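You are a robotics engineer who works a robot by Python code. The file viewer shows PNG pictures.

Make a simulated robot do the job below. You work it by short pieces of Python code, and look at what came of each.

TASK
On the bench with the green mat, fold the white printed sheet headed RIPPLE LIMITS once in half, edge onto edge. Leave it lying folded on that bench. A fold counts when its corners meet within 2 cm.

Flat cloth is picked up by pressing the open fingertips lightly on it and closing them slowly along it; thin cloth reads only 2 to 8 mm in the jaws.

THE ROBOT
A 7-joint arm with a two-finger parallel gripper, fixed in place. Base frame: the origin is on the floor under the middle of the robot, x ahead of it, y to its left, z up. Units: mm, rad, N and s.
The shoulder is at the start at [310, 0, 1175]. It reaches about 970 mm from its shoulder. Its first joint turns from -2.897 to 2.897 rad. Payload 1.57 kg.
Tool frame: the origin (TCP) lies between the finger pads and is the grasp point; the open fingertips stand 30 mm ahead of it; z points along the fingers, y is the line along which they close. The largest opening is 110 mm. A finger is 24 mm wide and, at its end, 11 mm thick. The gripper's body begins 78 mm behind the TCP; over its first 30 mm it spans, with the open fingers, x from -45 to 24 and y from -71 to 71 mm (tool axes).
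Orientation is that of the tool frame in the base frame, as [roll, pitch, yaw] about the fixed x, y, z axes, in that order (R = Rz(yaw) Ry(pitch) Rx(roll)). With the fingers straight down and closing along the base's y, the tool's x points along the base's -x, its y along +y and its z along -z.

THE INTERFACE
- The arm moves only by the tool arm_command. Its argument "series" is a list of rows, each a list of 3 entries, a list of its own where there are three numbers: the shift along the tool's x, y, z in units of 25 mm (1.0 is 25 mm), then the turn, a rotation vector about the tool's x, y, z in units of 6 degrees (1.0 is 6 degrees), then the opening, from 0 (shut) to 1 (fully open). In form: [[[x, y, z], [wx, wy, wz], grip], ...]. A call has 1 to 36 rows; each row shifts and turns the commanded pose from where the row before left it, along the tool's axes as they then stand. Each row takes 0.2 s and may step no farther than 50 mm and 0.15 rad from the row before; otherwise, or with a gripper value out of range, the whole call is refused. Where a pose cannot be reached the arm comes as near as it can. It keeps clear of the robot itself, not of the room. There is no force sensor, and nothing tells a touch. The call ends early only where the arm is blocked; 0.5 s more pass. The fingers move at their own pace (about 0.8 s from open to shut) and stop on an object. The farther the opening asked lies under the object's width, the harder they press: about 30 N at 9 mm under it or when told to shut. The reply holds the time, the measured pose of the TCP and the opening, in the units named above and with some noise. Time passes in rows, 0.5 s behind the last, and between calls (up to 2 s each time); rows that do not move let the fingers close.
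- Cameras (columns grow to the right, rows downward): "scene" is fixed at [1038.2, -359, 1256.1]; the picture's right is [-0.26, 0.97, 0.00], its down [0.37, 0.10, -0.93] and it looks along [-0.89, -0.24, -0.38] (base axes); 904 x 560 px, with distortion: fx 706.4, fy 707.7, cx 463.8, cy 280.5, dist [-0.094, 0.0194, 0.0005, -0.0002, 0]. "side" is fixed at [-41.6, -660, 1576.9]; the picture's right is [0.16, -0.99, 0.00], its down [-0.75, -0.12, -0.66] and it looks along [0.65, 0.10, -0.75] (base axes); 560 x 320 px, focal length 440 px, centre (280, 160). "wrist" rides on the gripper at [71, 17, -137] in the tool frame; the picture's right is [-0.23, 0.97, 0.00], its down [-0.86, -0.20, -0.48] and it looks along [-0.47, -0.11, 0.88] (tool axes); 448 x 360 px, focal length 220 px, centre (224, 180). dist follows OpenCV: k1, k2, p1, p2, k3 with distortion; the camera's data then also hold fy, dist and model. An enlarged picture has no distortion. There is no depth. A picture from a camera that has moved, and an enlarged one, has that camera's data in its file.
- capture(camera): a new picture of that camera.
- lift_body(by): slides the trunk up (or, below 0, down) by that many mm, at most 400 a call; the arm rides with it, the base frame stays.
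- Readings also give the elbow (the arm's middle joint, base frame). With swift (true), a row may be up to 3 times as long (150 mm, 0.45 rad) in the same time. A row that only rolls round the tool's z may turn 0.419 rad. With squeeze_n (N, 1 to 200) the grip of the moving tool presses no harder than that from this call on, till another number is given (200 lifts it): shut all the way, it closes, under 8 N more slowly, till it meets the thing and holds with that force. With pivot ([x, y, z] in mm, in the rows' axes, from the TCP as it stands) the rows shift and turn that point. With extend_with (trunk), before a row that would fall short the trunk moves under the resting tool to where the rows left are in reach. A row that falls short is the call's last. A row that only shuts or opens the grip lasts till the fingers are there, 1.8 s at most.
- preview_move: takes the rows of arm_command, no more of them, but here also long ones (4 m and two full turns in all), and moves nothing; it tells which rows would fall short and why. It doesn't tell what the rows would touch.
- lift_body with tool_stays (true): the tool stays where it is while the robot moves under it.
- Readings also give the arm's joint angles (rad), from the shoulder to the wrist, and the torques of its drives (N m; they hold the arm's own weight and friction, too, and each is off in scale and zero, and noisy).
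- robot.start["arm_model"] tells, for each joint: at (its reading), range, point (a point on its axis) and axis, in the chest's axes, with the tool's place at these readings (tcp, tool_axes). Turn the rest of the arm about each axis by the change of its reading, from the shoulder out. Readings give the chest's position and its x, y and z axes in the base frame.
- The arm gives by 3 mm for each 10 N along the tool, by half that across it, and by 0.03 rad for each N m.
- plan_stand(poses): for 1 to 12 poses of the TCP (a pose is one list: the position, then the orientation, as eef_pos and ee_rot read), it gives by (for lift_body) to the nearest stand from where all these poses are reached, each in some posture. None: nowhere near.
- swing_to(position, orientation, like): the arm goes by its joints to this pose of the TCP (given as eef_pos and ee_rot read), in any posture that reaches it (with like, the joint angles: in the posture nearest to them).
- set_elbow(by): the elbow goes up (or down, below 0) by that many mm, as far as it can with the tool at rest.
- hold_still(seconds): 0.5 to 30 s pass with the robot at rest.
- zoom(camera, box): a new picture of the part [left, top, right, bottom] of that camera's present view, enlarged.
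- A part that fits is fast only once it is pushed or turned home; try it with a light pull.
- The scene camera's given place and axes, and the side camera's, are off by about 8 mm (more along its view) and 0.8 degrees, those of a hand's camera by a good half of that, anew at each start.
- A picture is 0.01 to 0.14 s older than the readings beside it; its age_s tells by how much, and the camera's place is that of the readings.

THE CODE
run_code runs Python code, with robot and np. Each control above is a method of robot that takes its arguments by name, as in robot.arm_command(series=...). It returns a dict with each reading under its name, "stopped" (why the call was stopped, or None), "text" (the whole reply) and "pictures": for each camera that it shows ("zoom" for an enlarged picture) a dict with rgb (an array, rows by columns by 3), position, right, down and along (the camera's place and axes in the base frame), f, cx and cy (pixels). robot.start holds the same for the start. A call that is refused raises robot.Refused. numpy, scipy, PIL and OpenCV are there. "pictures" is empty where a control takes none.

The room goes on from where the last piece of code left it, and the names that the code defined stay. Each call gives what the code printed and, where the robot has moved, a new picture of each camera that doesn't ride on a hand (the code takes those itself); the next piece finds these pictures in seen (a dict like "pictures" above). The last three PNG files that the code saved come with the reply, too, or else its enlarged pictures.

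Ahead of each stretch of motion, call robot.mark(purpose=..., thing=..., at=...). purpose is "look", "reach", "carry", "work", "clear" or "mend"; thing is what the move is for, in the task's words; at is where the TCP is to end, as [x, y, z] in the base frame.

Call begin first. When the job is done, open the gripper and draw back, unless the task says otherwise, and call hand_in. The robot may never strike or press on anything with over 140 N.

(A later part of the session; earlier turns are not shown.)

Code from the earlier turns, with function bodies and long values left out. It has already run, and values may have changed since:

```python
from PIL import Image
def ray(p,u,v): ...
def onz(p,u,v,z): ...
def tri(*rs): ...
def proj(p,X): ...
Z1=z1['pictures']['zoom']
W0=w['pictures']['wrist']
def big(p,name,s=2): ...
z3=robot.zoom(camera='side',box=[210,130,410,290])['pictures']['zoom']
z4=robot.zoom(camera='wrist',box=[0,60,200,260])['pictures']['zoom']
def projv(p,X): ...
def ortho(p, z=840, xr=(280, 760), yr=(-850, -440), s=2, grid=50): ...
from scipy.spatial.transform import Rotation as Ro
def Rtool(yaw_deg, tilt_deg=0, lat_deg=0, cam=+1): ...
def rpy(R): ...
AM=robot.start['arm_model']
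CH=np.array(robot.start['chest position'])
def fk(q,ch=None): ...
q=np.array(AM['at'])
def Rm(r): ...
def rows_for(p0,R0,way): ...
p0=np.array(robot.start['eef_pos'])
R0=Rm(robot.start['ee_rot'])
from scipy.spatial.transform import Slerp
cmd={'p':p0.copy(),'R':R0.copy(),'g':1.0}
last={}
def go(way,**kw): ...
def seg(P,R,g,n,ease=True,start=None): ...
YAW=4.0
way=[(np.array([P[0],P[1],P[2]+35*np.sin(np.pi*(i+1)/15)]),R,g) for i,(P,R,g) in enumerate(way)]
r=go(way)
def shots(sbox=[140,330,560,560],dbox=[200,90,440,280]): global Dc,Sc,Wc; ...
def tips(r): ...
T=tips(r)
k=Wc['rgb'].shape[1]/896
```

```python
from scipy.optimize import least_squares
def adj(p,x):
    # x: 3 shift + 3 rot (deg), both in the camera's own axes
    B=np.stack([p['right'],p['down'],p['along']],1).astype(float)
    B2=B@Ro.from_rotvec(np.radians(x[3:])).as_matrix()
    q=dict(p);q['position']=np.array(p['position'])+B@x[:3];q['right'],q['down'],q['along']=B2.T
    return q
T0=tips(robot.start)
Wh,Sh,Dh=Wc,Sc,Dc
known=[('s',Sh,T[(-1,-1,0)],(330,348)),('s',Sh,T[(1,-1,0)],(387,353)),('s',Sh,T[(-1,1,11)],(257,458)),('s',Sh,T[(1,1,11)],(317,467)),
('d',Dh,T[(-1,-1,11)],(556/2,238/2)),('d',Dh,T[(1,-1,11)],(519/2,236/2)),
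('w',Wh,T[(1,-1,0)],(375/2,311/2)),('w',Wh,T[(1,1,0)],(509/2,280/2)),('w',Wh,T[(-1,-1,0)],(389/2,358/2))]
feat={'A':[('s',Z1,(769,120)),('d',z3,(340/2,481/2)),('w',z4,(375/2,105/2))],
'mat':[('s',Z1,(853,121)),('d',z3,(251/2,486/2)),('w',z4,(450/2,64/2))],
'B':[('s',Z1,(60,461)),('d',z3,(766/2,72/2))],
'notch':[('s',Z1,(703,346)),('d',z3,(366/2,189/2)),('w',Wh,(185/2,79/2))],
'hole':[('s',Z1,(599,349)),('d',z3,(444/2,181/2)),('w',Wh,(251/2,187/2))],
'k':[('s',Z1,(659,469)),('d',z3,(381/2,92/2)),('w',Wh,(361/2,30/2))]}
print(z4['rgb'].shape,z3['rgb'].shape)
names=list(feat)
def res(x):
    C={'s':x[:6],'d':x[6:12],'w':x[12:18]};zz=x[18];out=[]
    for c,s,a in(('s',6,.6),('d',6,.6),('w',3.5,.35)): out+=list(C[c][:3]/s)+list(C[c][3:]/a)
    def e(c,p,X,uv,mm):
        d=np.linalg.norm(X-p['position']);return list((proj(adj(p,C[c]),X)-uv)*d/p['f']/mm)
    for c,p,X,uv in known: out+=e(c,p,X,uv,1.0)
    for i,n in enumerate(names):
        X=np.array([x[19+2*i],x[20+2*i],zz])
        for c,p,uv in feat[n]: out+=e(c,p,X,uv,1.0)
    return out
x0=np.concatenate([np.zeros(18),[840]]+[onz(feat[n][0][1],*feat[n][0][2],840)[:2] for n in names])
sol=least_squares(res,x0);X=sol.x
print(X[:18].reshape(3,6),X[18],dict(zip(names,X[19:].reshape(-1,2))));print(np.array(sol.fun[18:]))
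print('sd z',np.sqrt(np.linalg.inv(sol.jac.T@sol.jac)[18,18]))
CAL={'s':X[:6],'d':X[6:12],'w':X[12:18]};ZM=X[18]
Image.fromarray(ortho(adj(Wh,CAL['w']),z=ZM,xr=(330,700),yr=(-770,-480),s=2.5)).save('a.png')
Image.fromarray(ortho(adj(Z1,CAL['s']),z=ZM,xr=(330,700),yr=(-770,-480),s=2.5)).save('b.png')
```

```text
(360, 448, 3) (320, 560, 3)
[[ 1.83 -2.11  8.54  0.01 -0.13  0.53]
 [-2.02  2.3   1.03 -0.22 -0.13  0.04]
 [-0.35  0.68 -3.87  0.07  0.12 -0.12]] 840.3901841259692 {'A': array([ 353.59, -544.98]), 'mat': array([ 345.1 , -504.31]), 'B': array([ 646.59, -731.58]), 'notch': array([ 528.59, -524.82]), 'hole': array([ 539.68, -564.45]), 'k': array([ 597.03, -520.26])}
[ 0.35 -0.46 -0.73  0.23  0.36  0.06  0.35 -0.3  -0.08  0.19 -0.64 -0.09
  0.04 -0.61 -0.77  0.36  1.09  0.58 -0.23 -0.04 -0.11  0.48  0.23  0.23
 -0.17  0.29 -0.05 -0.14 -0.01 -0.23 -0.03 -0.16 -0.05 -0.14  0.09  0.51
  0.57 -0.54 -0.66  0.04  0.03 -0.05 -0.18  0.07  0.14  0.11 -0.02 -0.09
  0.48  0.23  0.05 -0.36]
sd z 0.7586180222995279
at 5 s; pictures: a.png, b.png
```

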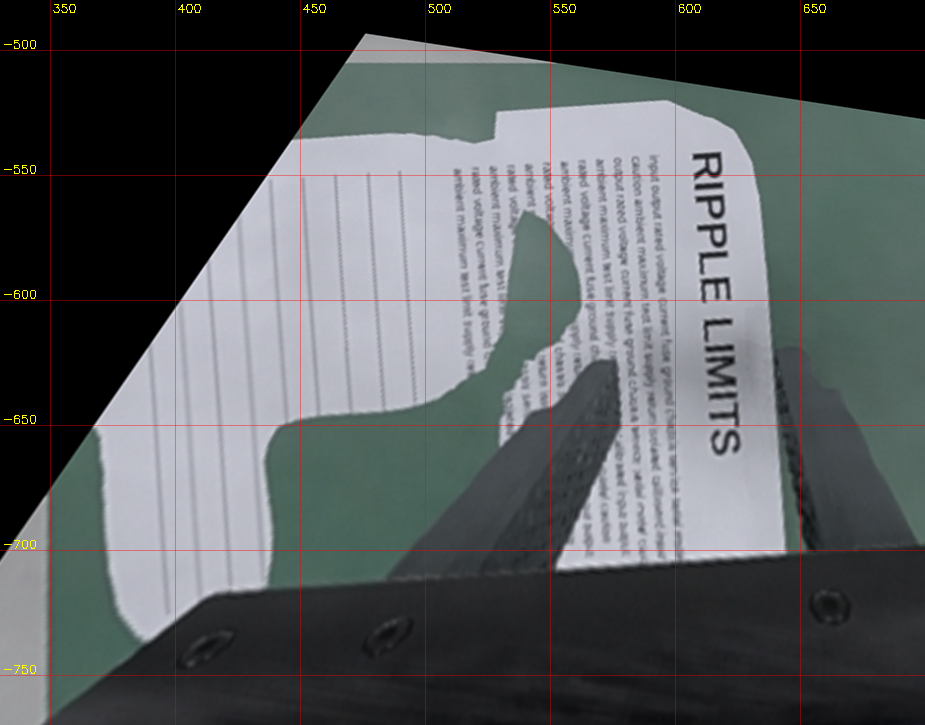

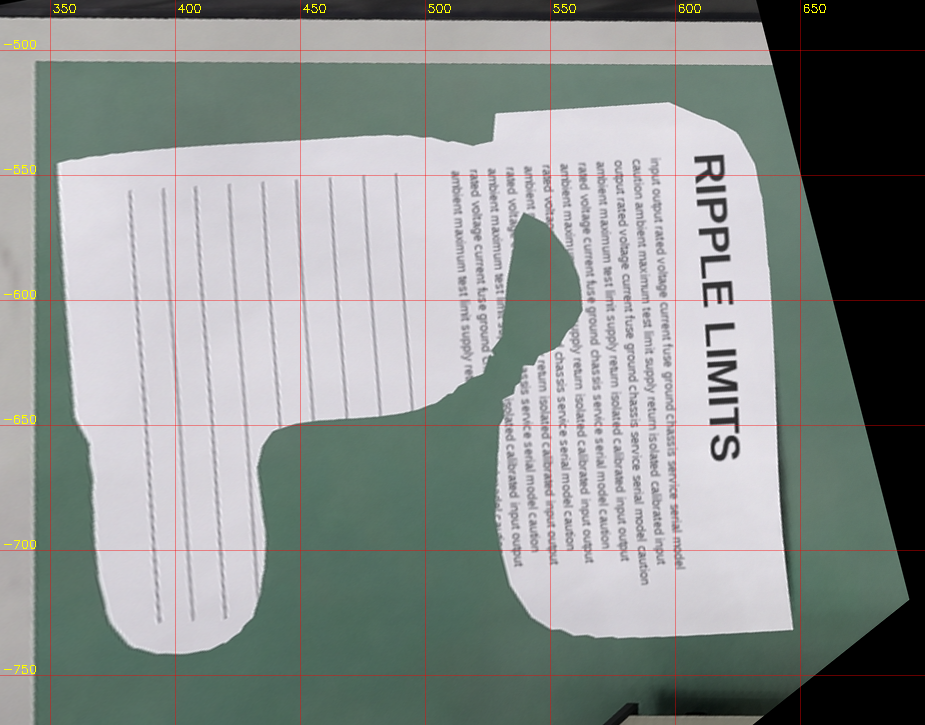

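```python
robot.mark(purpose='reach',thing='white printed sheet RIPPLE LIMITS',at=[606,-627,869])
way=seg([607.5,-626,873],Rtool(YAW),0.5,3,ease=False)
way+=seg([607.5,-626,868],Rtool(YAW),0.5,3,ease=False,start=way[-1])
r=go(way);shots()
```

```text
t 5.9 pos [607.7, -626.1, 872.3] err [ 0.2 -0.1  4.3] roterr(deg) [-0.17 -0.05  0.14] open 55.1 stopped None tq [-1.06, 26.63, 6.45, -0.42, -0.01, 0.05, -0.3]
at 6 s; pictures: scene, side, a.png, b.png, c.png
```

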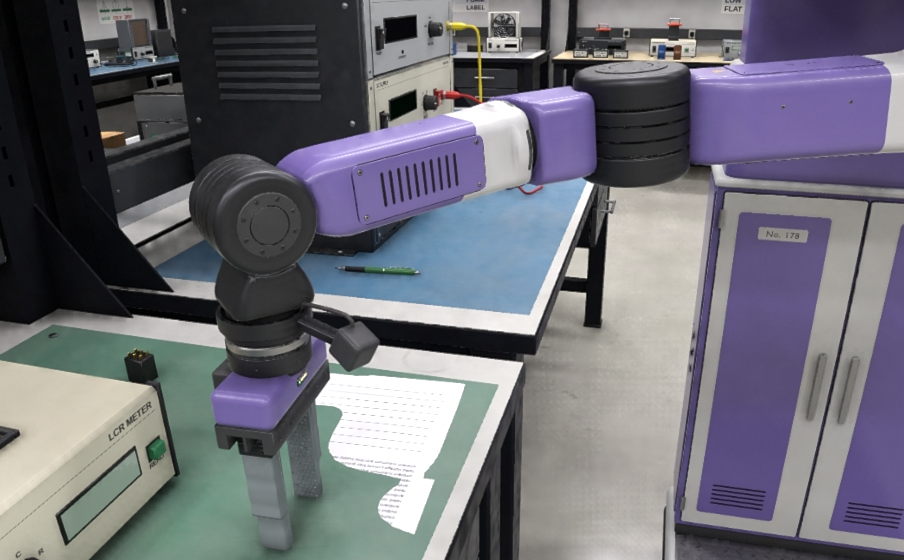

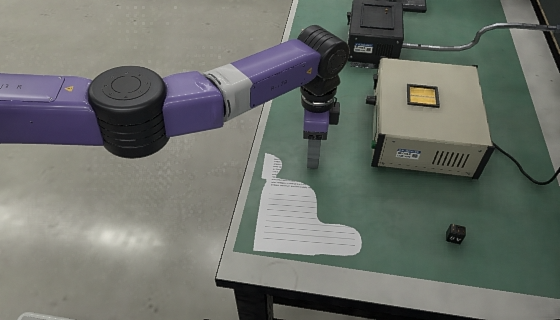

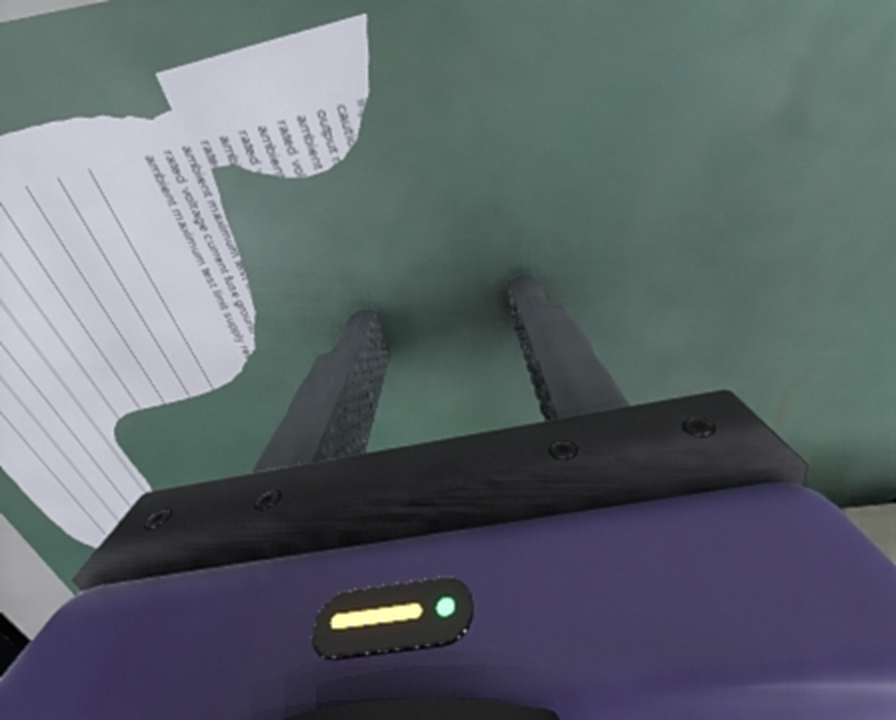

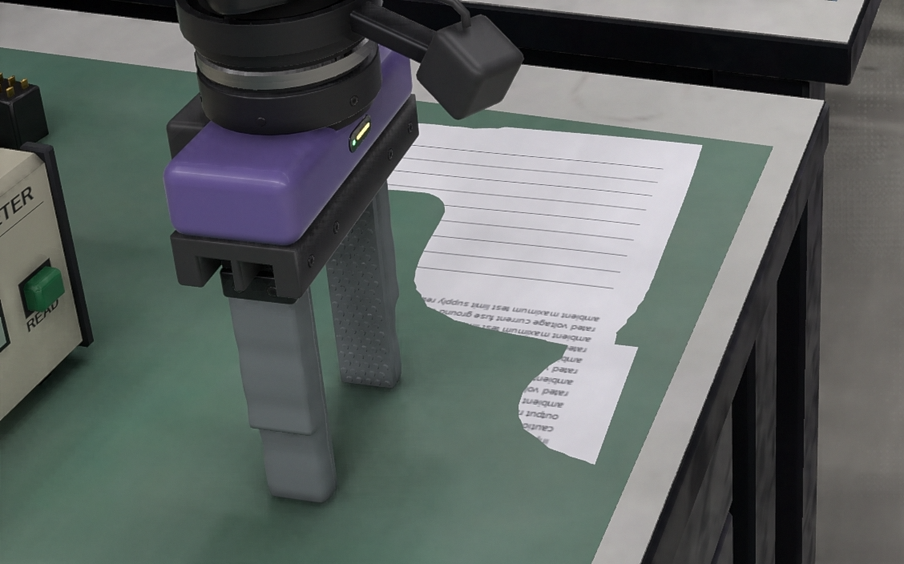

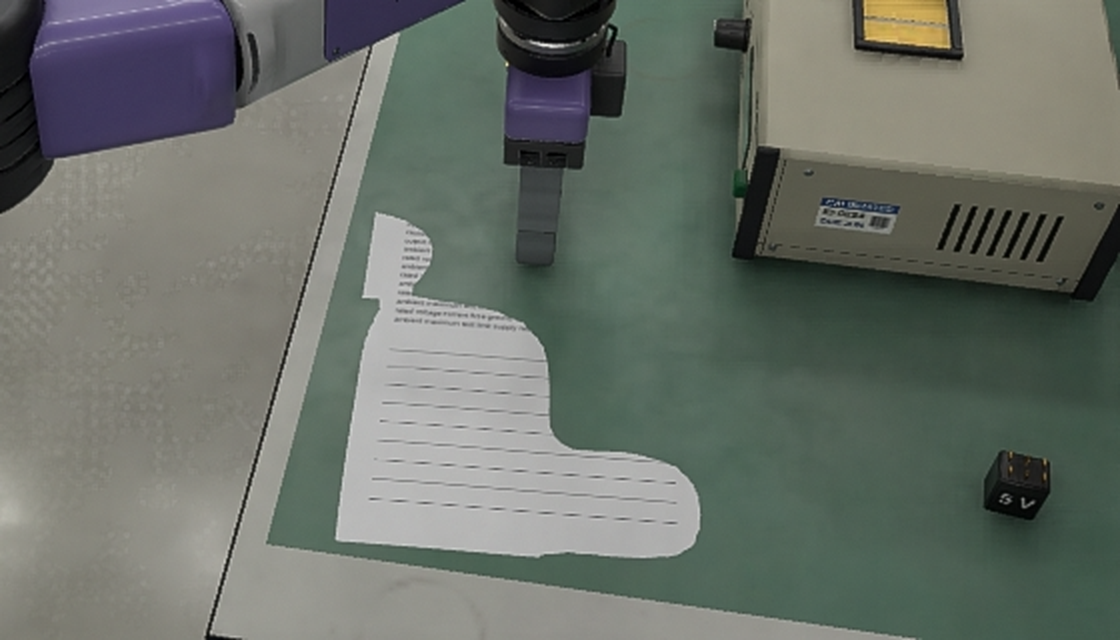

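```python
robot.mark(purpose='reach',thing='white printed sheet RIPPLE LIMITS',at=[607,-626,872])
way=seg([607.5,-626,868.5],Rtool(YAW),0.2,8,ease=False)
r=go(way);shots()
```

```text
t 9.0 pos [608.2, -626.2, 872.3] err [ 0.7 -0.2  3.8] roterr(deg) [0.17 0.05 0.31] open 21.7 stopped None tq [-1.11, 28.17, 6.73, -0.17, 0.34, -0.06, -0.25]
at 9 s; pictures: scene, side, a.png, b.png, c.png
```

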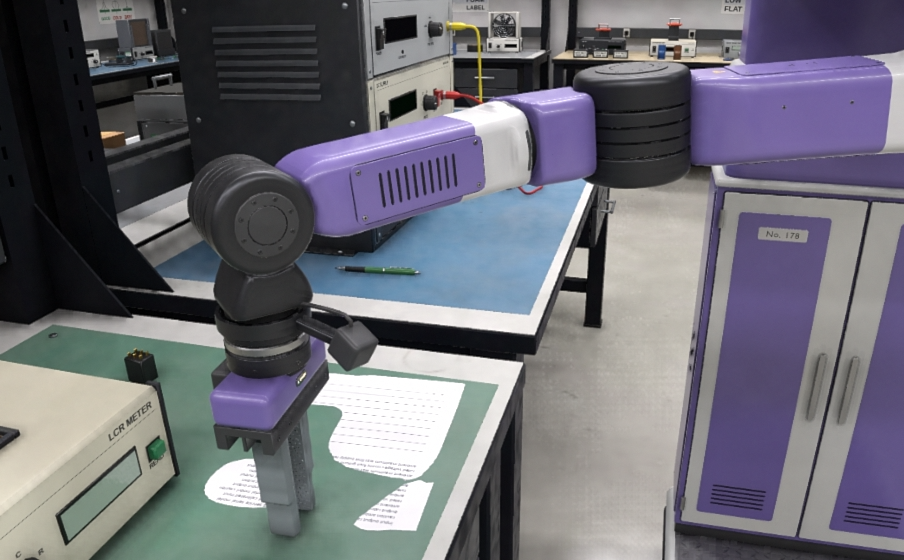

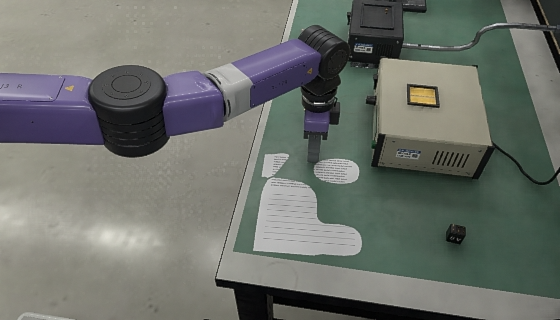

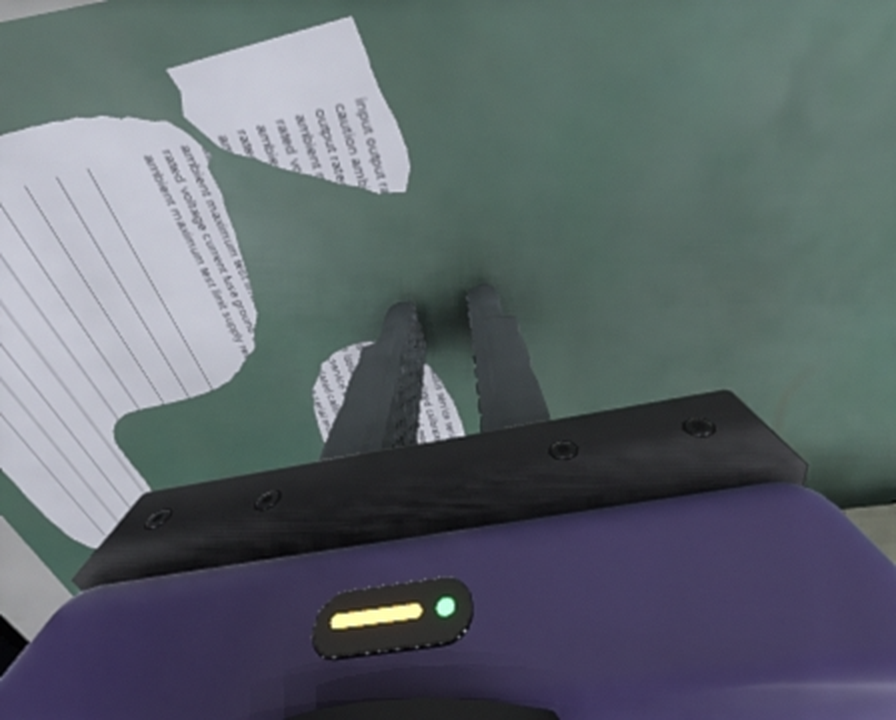

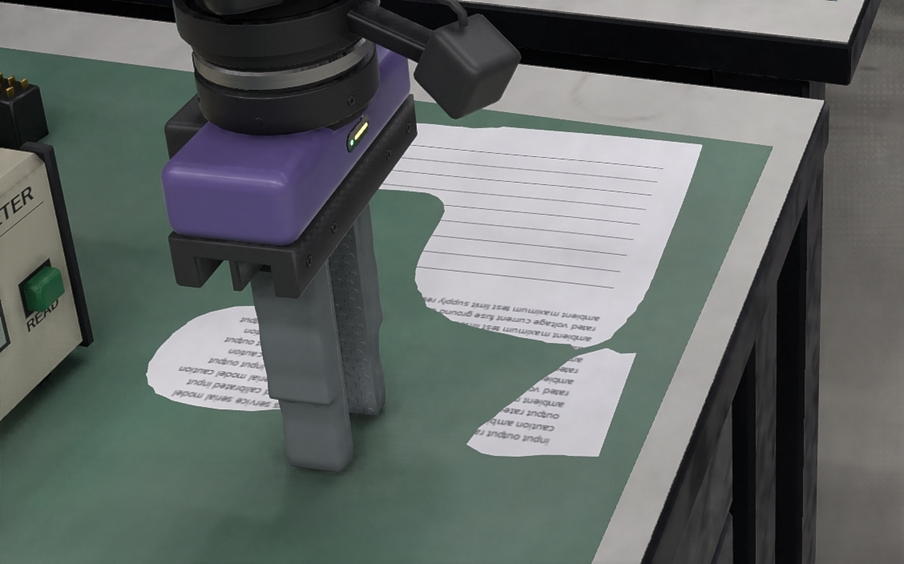

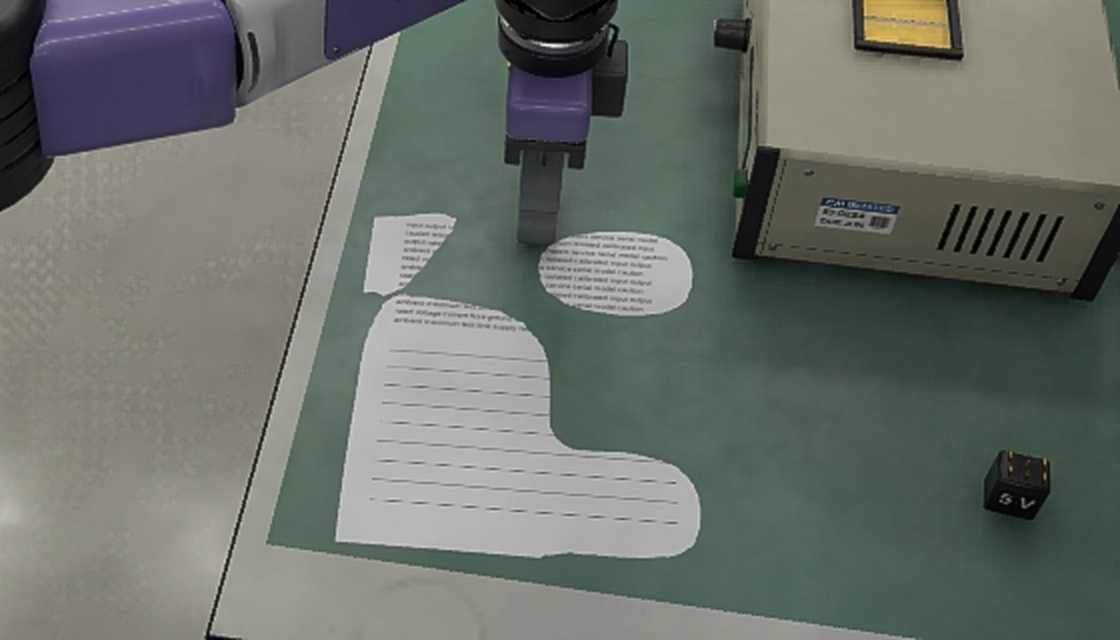

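```python
way=seg([607.5,-626,869],Rtool(YAW),0.0,6,ease=False)
way+=[way[-1]]
r=go(way);shots()
```

```text
t 21.4 pos [607.2, -626.0, 870.4] err [-0.3  0.   1.4] roterr(deg) [0.05 0.15 0.31] open 0.2 stopped None tq [-1.08, 27.73, 7.03, 0.22, 0.33, -0.05, -0.26]
at 21 s; pictures: scene, side, a.png, b.png, c.png
```

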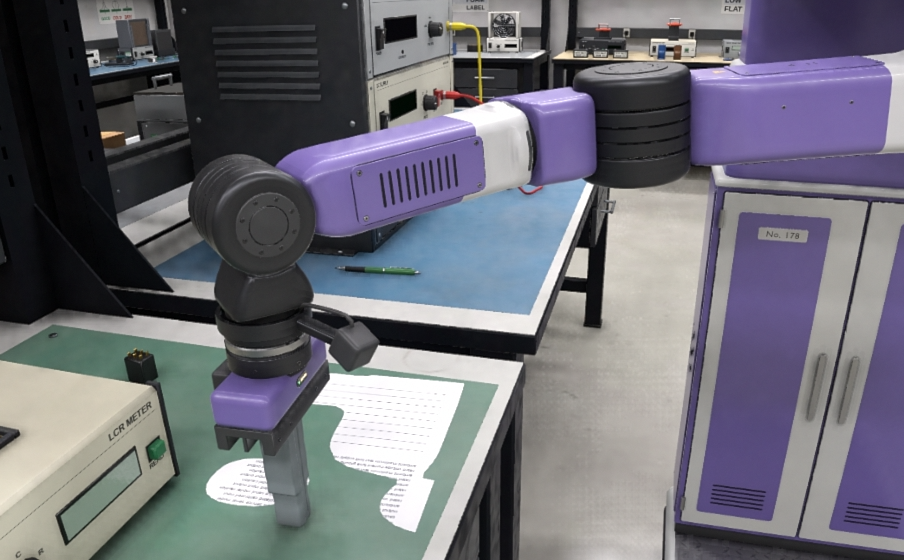

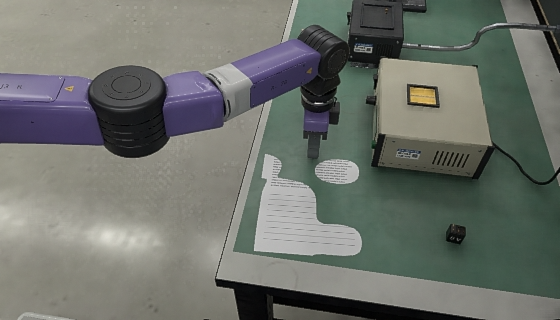

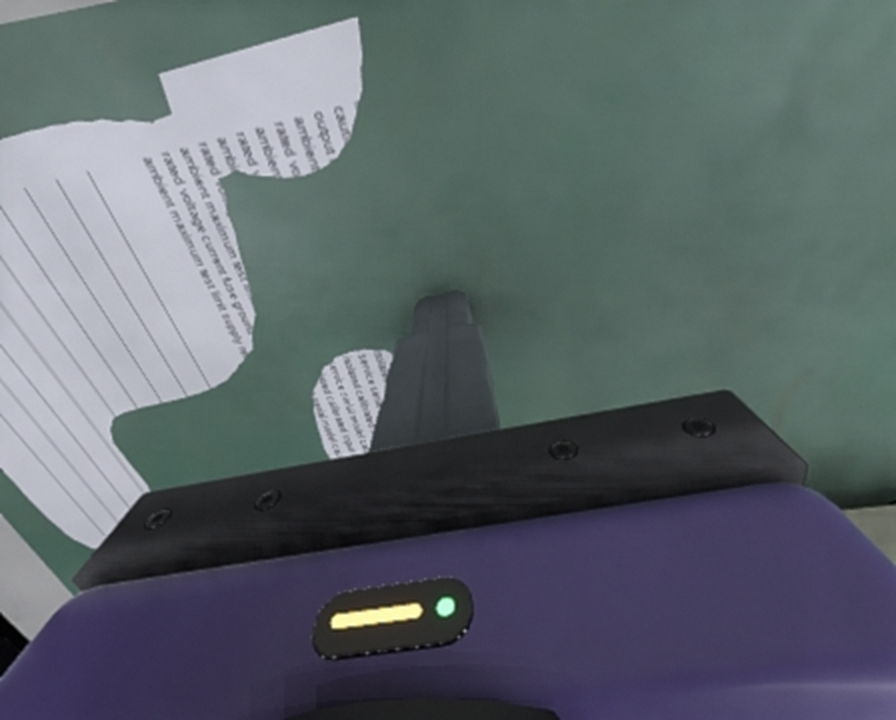

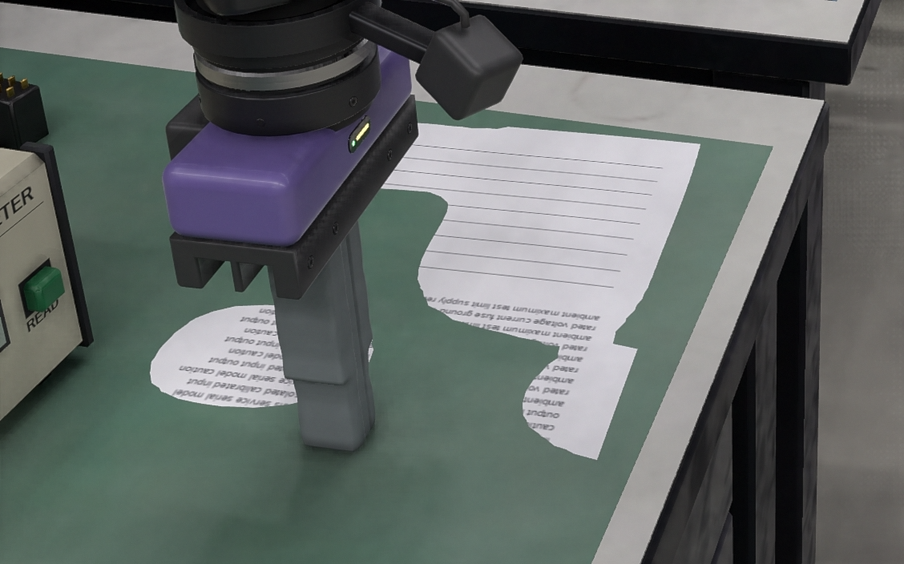

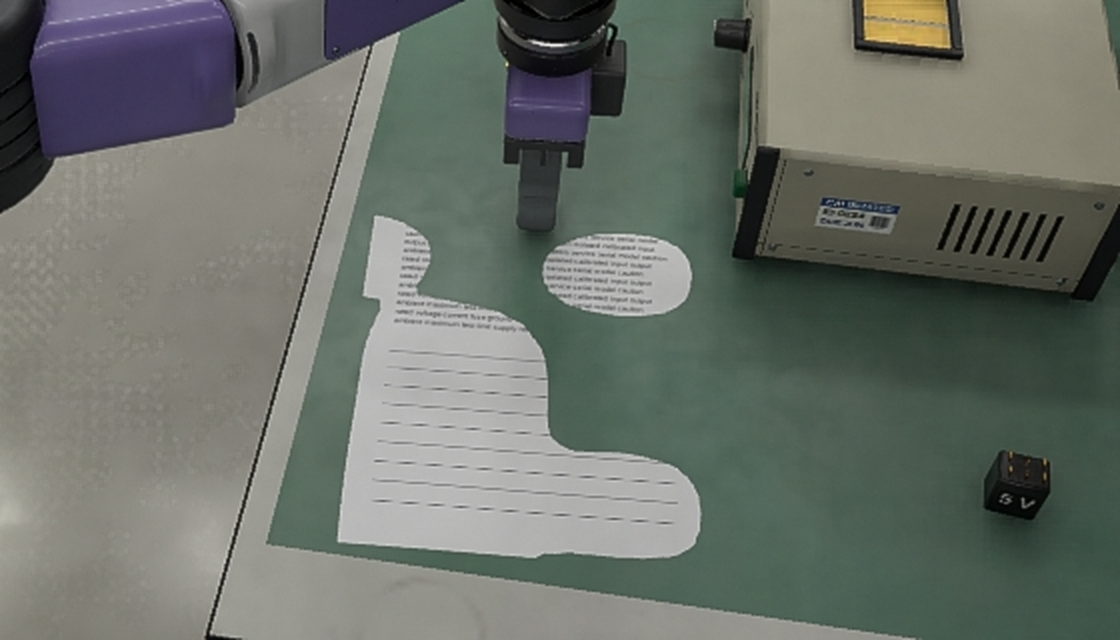

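```python
def spline(keys,n,ease=0.5):
    # keys: list of (P, (yaw,tilt,lat), g); passes smoothly through them, starting from the first
    from scipy.interpolate import PchipInterpolator
    A=np.array([list(P)+list(a)+[g] for P,a,g in keys],float)
    d=np.linalg.norm(np.diff(A[:,:3],axis=0),axis=1)+3*np.linalg.norm(np.diff(A[:,3:6],axis=0),axis=1)+1e-3
    t=np.concatenate([[0],np.cumsum(d)])/d.sum();f=PchipInterpolator(t,A);out=[]
    for i in range(1,n+1):
        s=i/n;s=(1-ease)*s+ease*(3*s*s-2*s**3);a=f(s)
        out.append((a[:3],Rtool(*a[3:6]),float(np.clip(a[6],0,1))))
    return out
robot.mark(purpose='mend',thing='white printed sheet RIPPLE LIMITS',at=[450,-638,880])
way=spline([(cmd['p'],(YAW,0,0),0),([603,-626.3,884],(YAW,0,0),0.0),([540,-631,902],(YAW,0,0),0.3),([465,-637,892],(YAW,0,0),0.5),([452,-638,880],(YAW,0,0),0.5)],10)
r=go(way);shots()
```

```text
t 23.8 pos [450.7, -639.2, 880.7] err [-1.3 -1.2  0.7] roterr(deg) [-0.12  0.03  0.25] open 54.8 stopped None tq [-1.45, 27.93, 8.66, 0.19, 0.29, -0.08, -0.28]
at 24 s; pictures: scene, side, a.png, b.png, c.png
```

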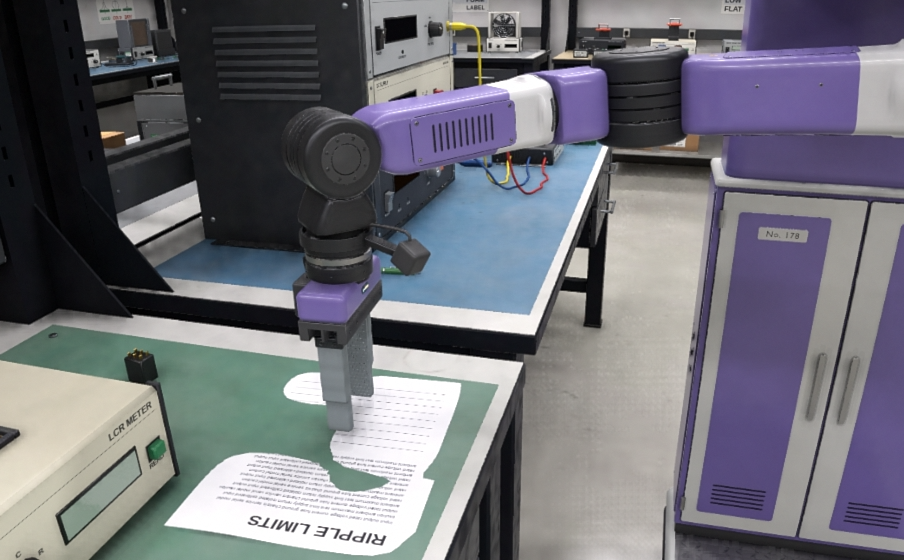

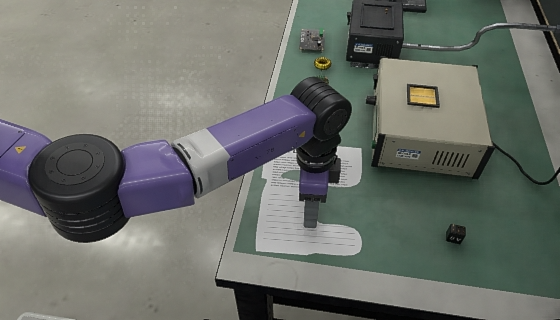

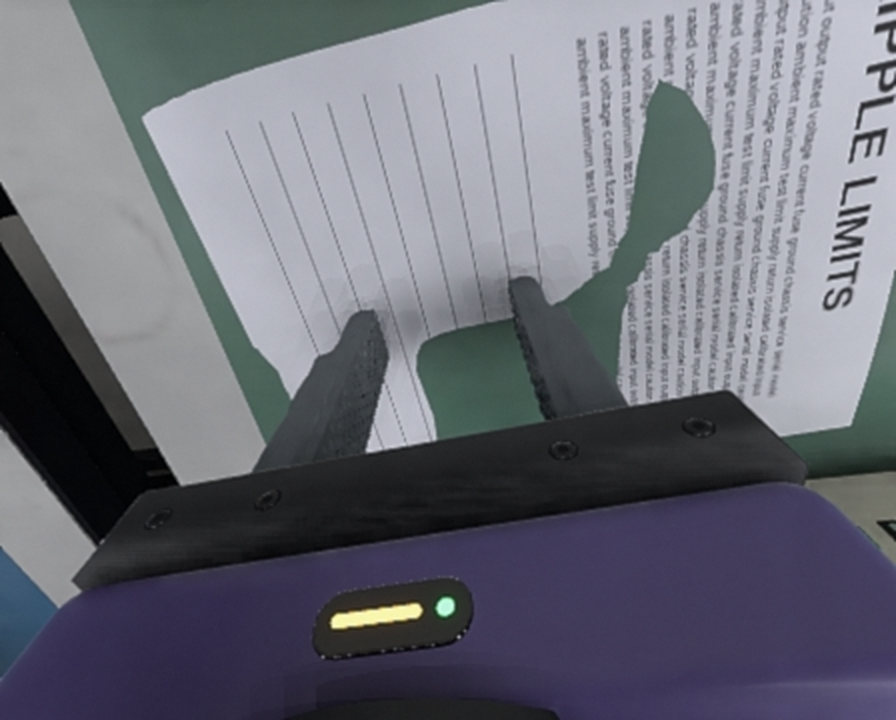

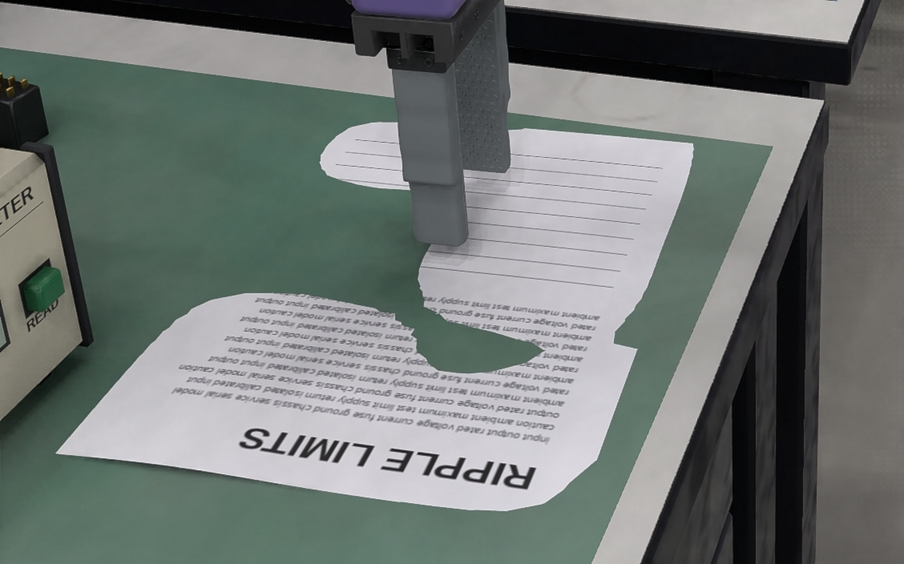

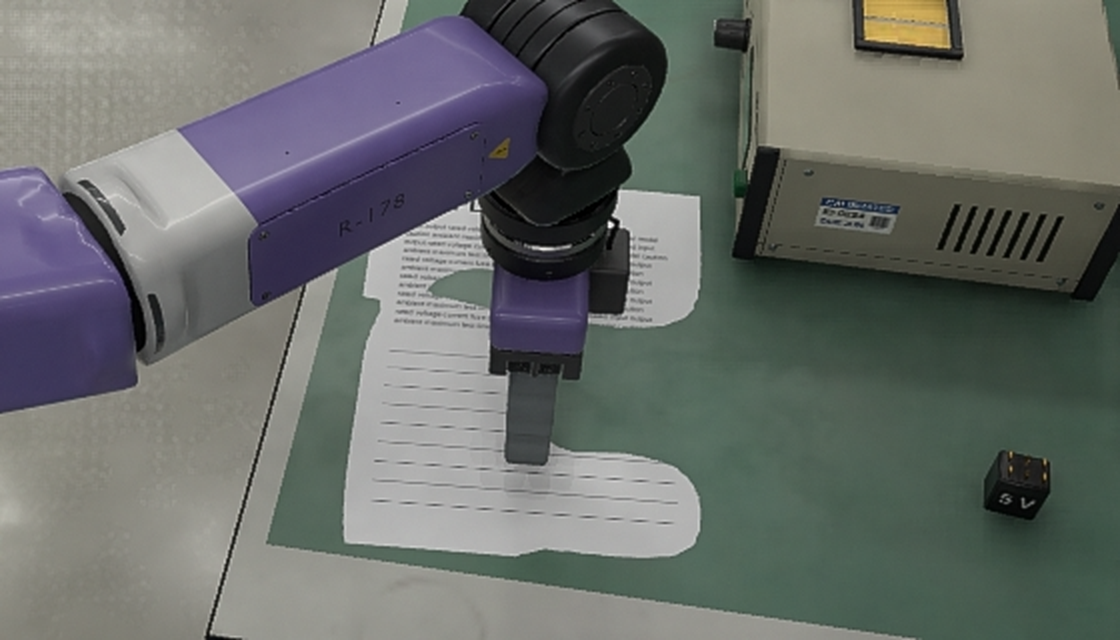

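```python
robot.mark(purpose='work',thing='white printed sheet RIPPLE LIMITS',at=[422,-638,872])
way=seg([452,-638,869.5],Rtool(YAW),0.5,3,ease=True)
way+=seg([422,-637,869.5],Rtool(YAW-1),0.5,6,ease=True,start=way[-1])
r=go(way);shots(sbox=[140,300,560,560])
```

```text
t 26.0 pos [422.6, -638.0, 872.3] err [ 0.6 -1.   2.8] roterr(deg) [-0.06  0.09  0.39] open 54.8 stopped None tq [-1.1, 28.08, 9.15, 0.31, 0.37, -0.14, -0.28]
at 26 s; pictures: scene, side, a.png, b.png, c.png
```

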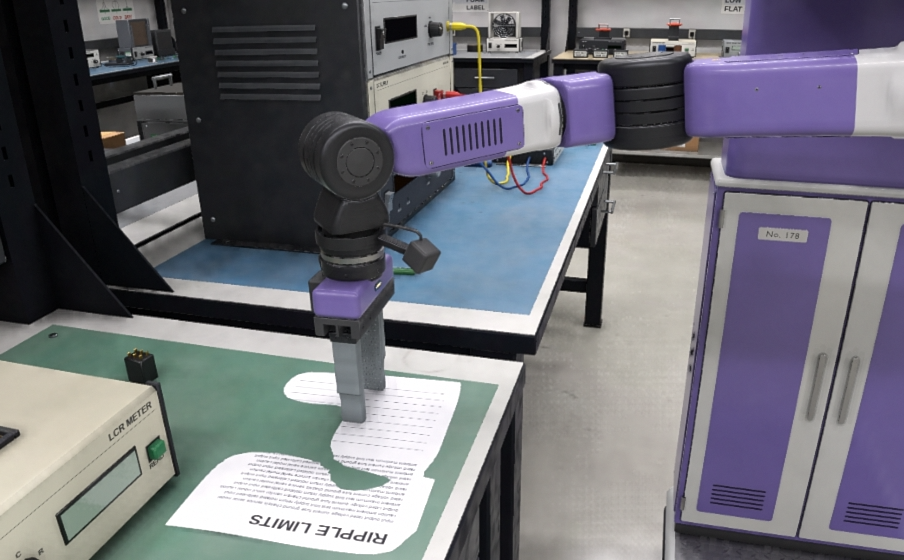

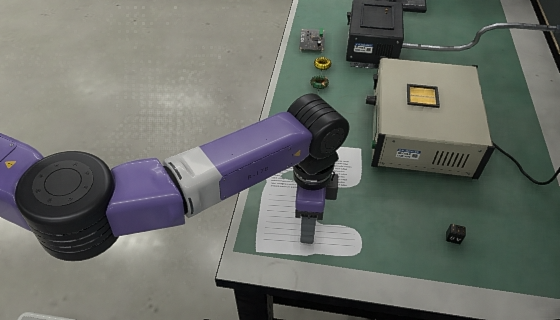

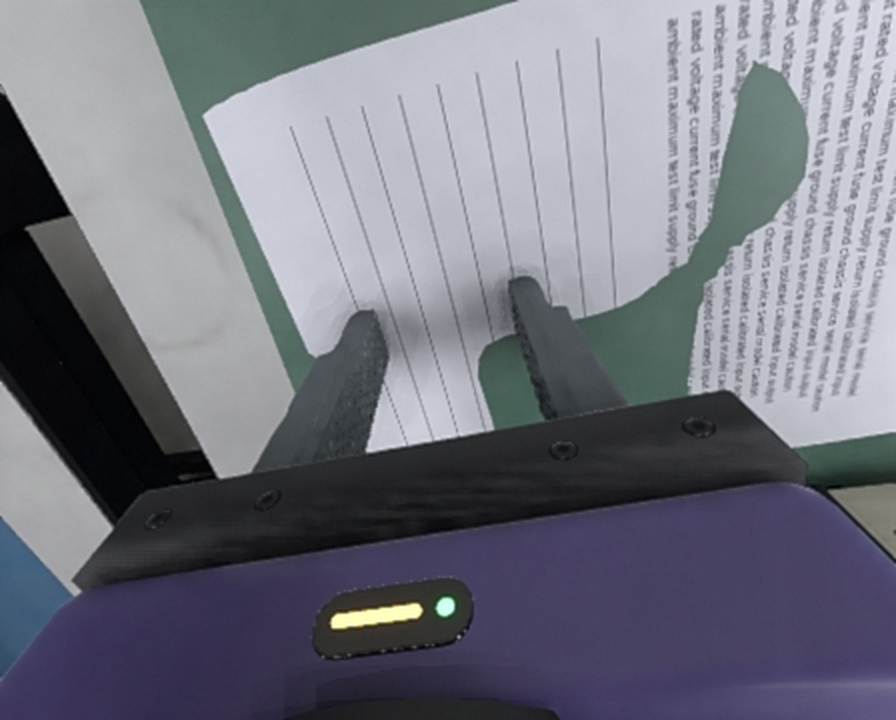

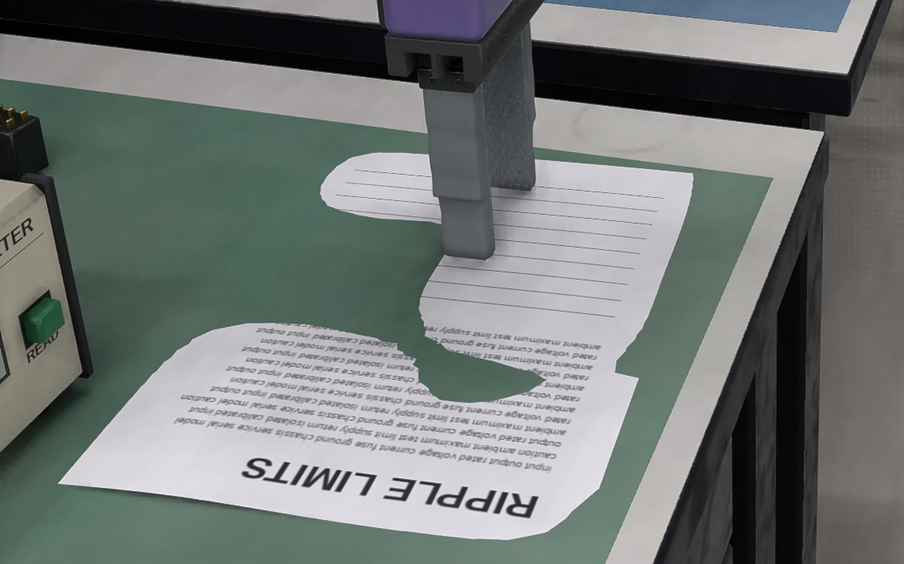

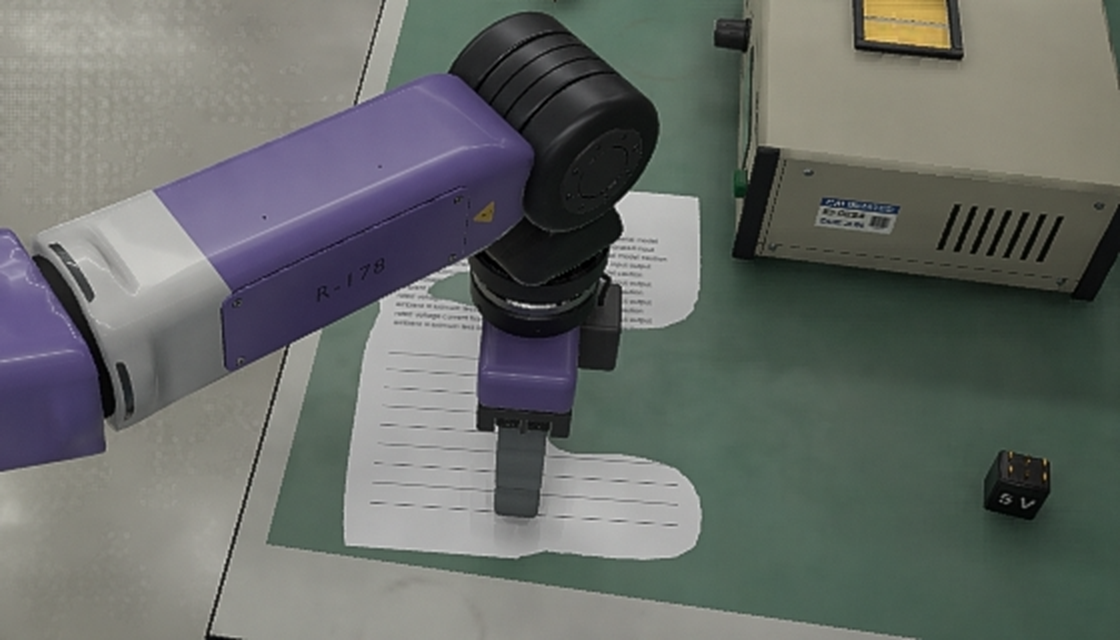

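```python
c=robot.capture(camera='wrist');print(c.keys(),c['text'])
print(r['text'])
for i in range(6):
    c=robot.capture(camera='wrist');print(c['pictures']['wrist']['position'])
a=robot.zoom(camera='scene',box=[300,350,450,444])['pictures']['zoom']
b=robot.zoom(camera='wrist',box=[150,110,300,230])['pictures']['zoom']
big(a,'a.png',1);big(b,'b.png',2)
Image.fromarray(ortho(adj(Sc,CAL['s']),z=ZM,xr=(180,700),yr=(-790,-470),s=2)).save('c.png')
```

```text
dict_keys(['stopped', 'text', 'taken', 'pictures']) taken
clock: 26.0
eef_pos: [422.6, -638.0, 872.3]
ee_rot: [-3.14, 0.001, 1.63]
opening: 54.8
joint angles: [1.929, 1.466, -1.602, 1.129, 1.487, -1.497, 0.719]
joint torques: [-1.1, 28.08, 9.15, 0.31, 0.37, -0.14, -0.28]
elbow: [212.5, -371.3, 1143.6]
joints allow a turn about the tool's z of: [2.269, -3.665]
trunk travel left (down, up): [-360.0, 250.0]
chest position: [309.7, -0.5, 1183.1]
chest axes: [[1.0, 0.0, -0.0002], [0.0, 1.0, 0.0011], [0.0002, -0.0011, 1.0]]
[ 434.8 -566.1 1008.2]
[ 434.8 -566.1 1008.2]
[ 434.8 -566.1 1008.2]
[ 434.8 -566.1 1008.2]
[ 434.8 -566.1 1008.2]
[ 434.8 -566.1 1008.2]
at 26 s; pictures: a.png, b.png, c.png
```

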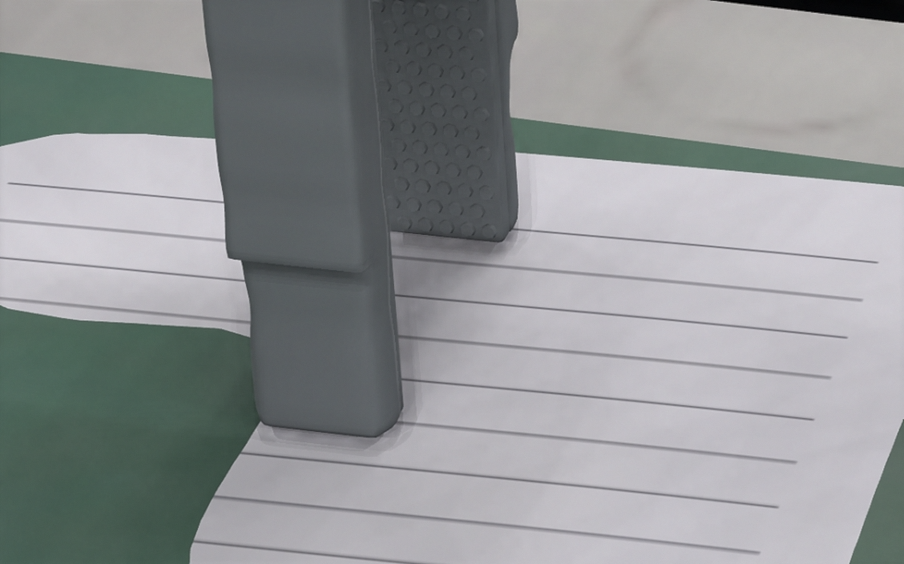

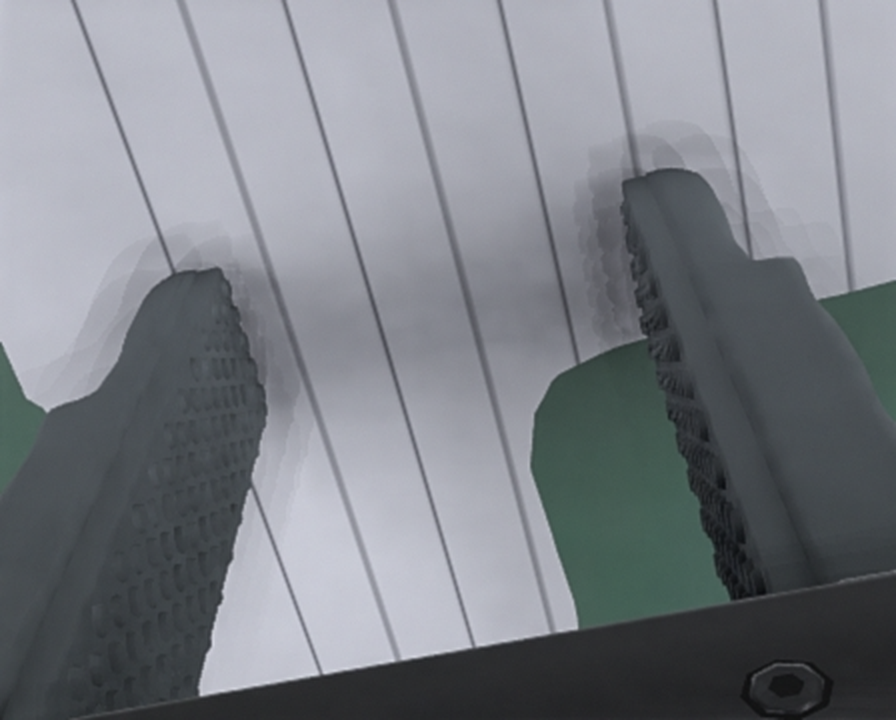

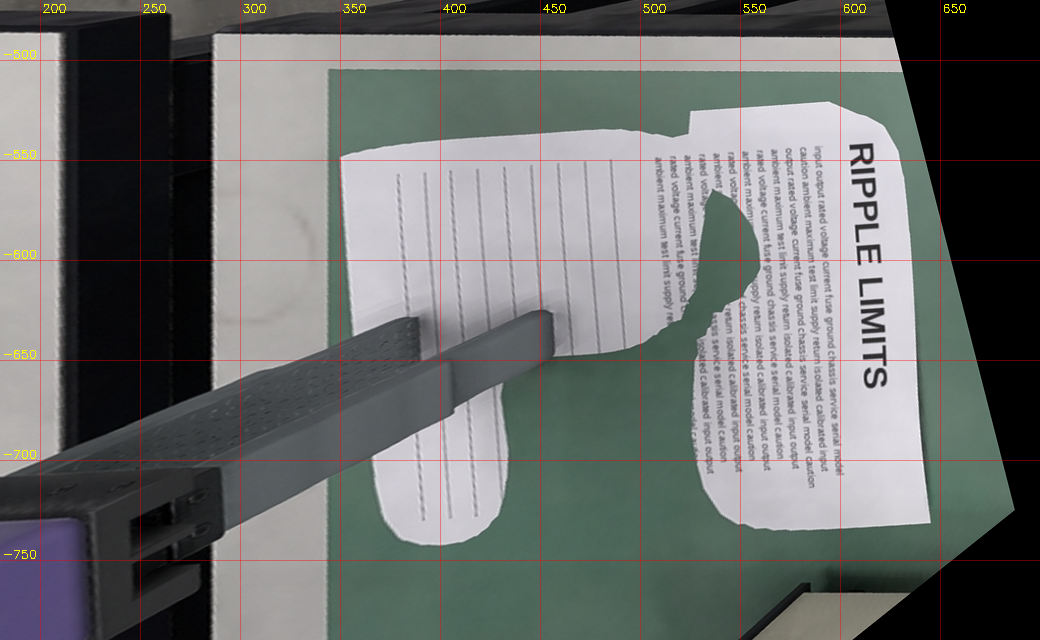

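```python
def tcp_from_cam(W):
    # tool frame from the wrist camera's pose
    Bc=np.array([[-0.226,0.974,0.0],[-0.855,-0.199,-0.478],[-0.466,-0.108,0.878]]).T
    B=np.stack([W['right'],W['down'],W['along']],1);R=B@np.linalg.inv(Bc)
    return np.array(W['position'])-R@np.array([71,17,-137.])
print(tcp_from_cam(W0),robot.start['eef_pos']);print(tcp_from_cam(Wh),[611.2,-626.1,893.2]);print(tcp_from_cam(Wc),r['eef_pos'])
def fkr(q,ch,ax):
    p,R,_=fk(q,np.zeros(3));return np.array(ch)+np.array(ax).T@p
print(fkr(r['joint angles'],r['chest position'],r['chest axes']))
print(fkr([1.491, 1.52, -1.611, 0.782, 1.562, -1.506, 0.792],[311.4, -1.5, 1179.9],[[1.0, 0.0, -0.0004], [0.0, 1.0, 0.0011], [0.0004, -0.0011, 1.0]]))
print(fkr(robot.start['joint angles'],robot.start['chest position'],robot.start['chest axes']))
Sa=adj(Sh,CAL['s'])
def zat(p,uv,x):
    o,d=ray(p,*uv);return o+d*(x-o[0])/d[0]
print('hover',zat(Sa,(387,353),582.9),zat(Sa,(317,467),648.8))
print('press1',zat(Sa,(395,388),607.7-28.3),zat(Sa,(326,502),607.7+37.6))
print('press2',zat(Sa,(342,472),607.7+21))
print('shut',zat(Sa,(358,451),607.3+10.2))
print('now',zat(adj(a,CAL['s']),(503,241),422.4-28.1),zat(adj(a,CAL['s']),(380,437),422.4+37.7))
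```

```text
[ 428.83 -361.27 1089.4 ] [430.1, -359.1, 1088.8]
[ 611.27 -626.2   892.38] [611.2, -626.1, 893.2]
[ 421.57 -638.16  871.31] [422.6, -638.0, 872.3]
[ 420.97 -636.19  871.89]
[ 611.18 -626.21  894.51]
[ 428.74 -359.21 1090.37]
hover [ 582.9  -615.31  863.63] [ 648.8  -611.74  862.8 ]
press1 [ 579.4  -615.37  842.94] [ 645.3  -612.24  842.73]
press2 [ 628.7  -614.28  842.04]
shut [ 617.5  -613.03  842.98]
now [ 394.3  -625.58  843.84] [ 460.1  -623.25  843.33]
at 26 s; pictures: none, as the robot has not moved
```

```python
robot.mark(purpose='work',thing='white printed sheet RIPPLE LIMITS',at=[404,-636,871])
way=seg([421.5,-637,867.3],Rtool(YAW-1),0.5,2,ease=False)
way+=seg([403,-636.5,867.3],Rtool(YAW-1.5),0.5,5,ease=True,start=way[-1])
r=go(way);shots(sbox=[140,300,560,560]);print(tcp_from_cam(Wc))
```

```text
t 27.7 pos [402.0, -638.5, 871.6] err [-1.  -2.   4.3] roterr(deg) [-0.11 -0.03  0.26] open 54.8 stopped None tq [-0.56, 24.75, 7.89, 0.28, 0.09, -0.18, -0.32]
[ 402.13 -638.8   869.91]
at 28 s; pictures: scene, side, a.png, b.png, c.png
```

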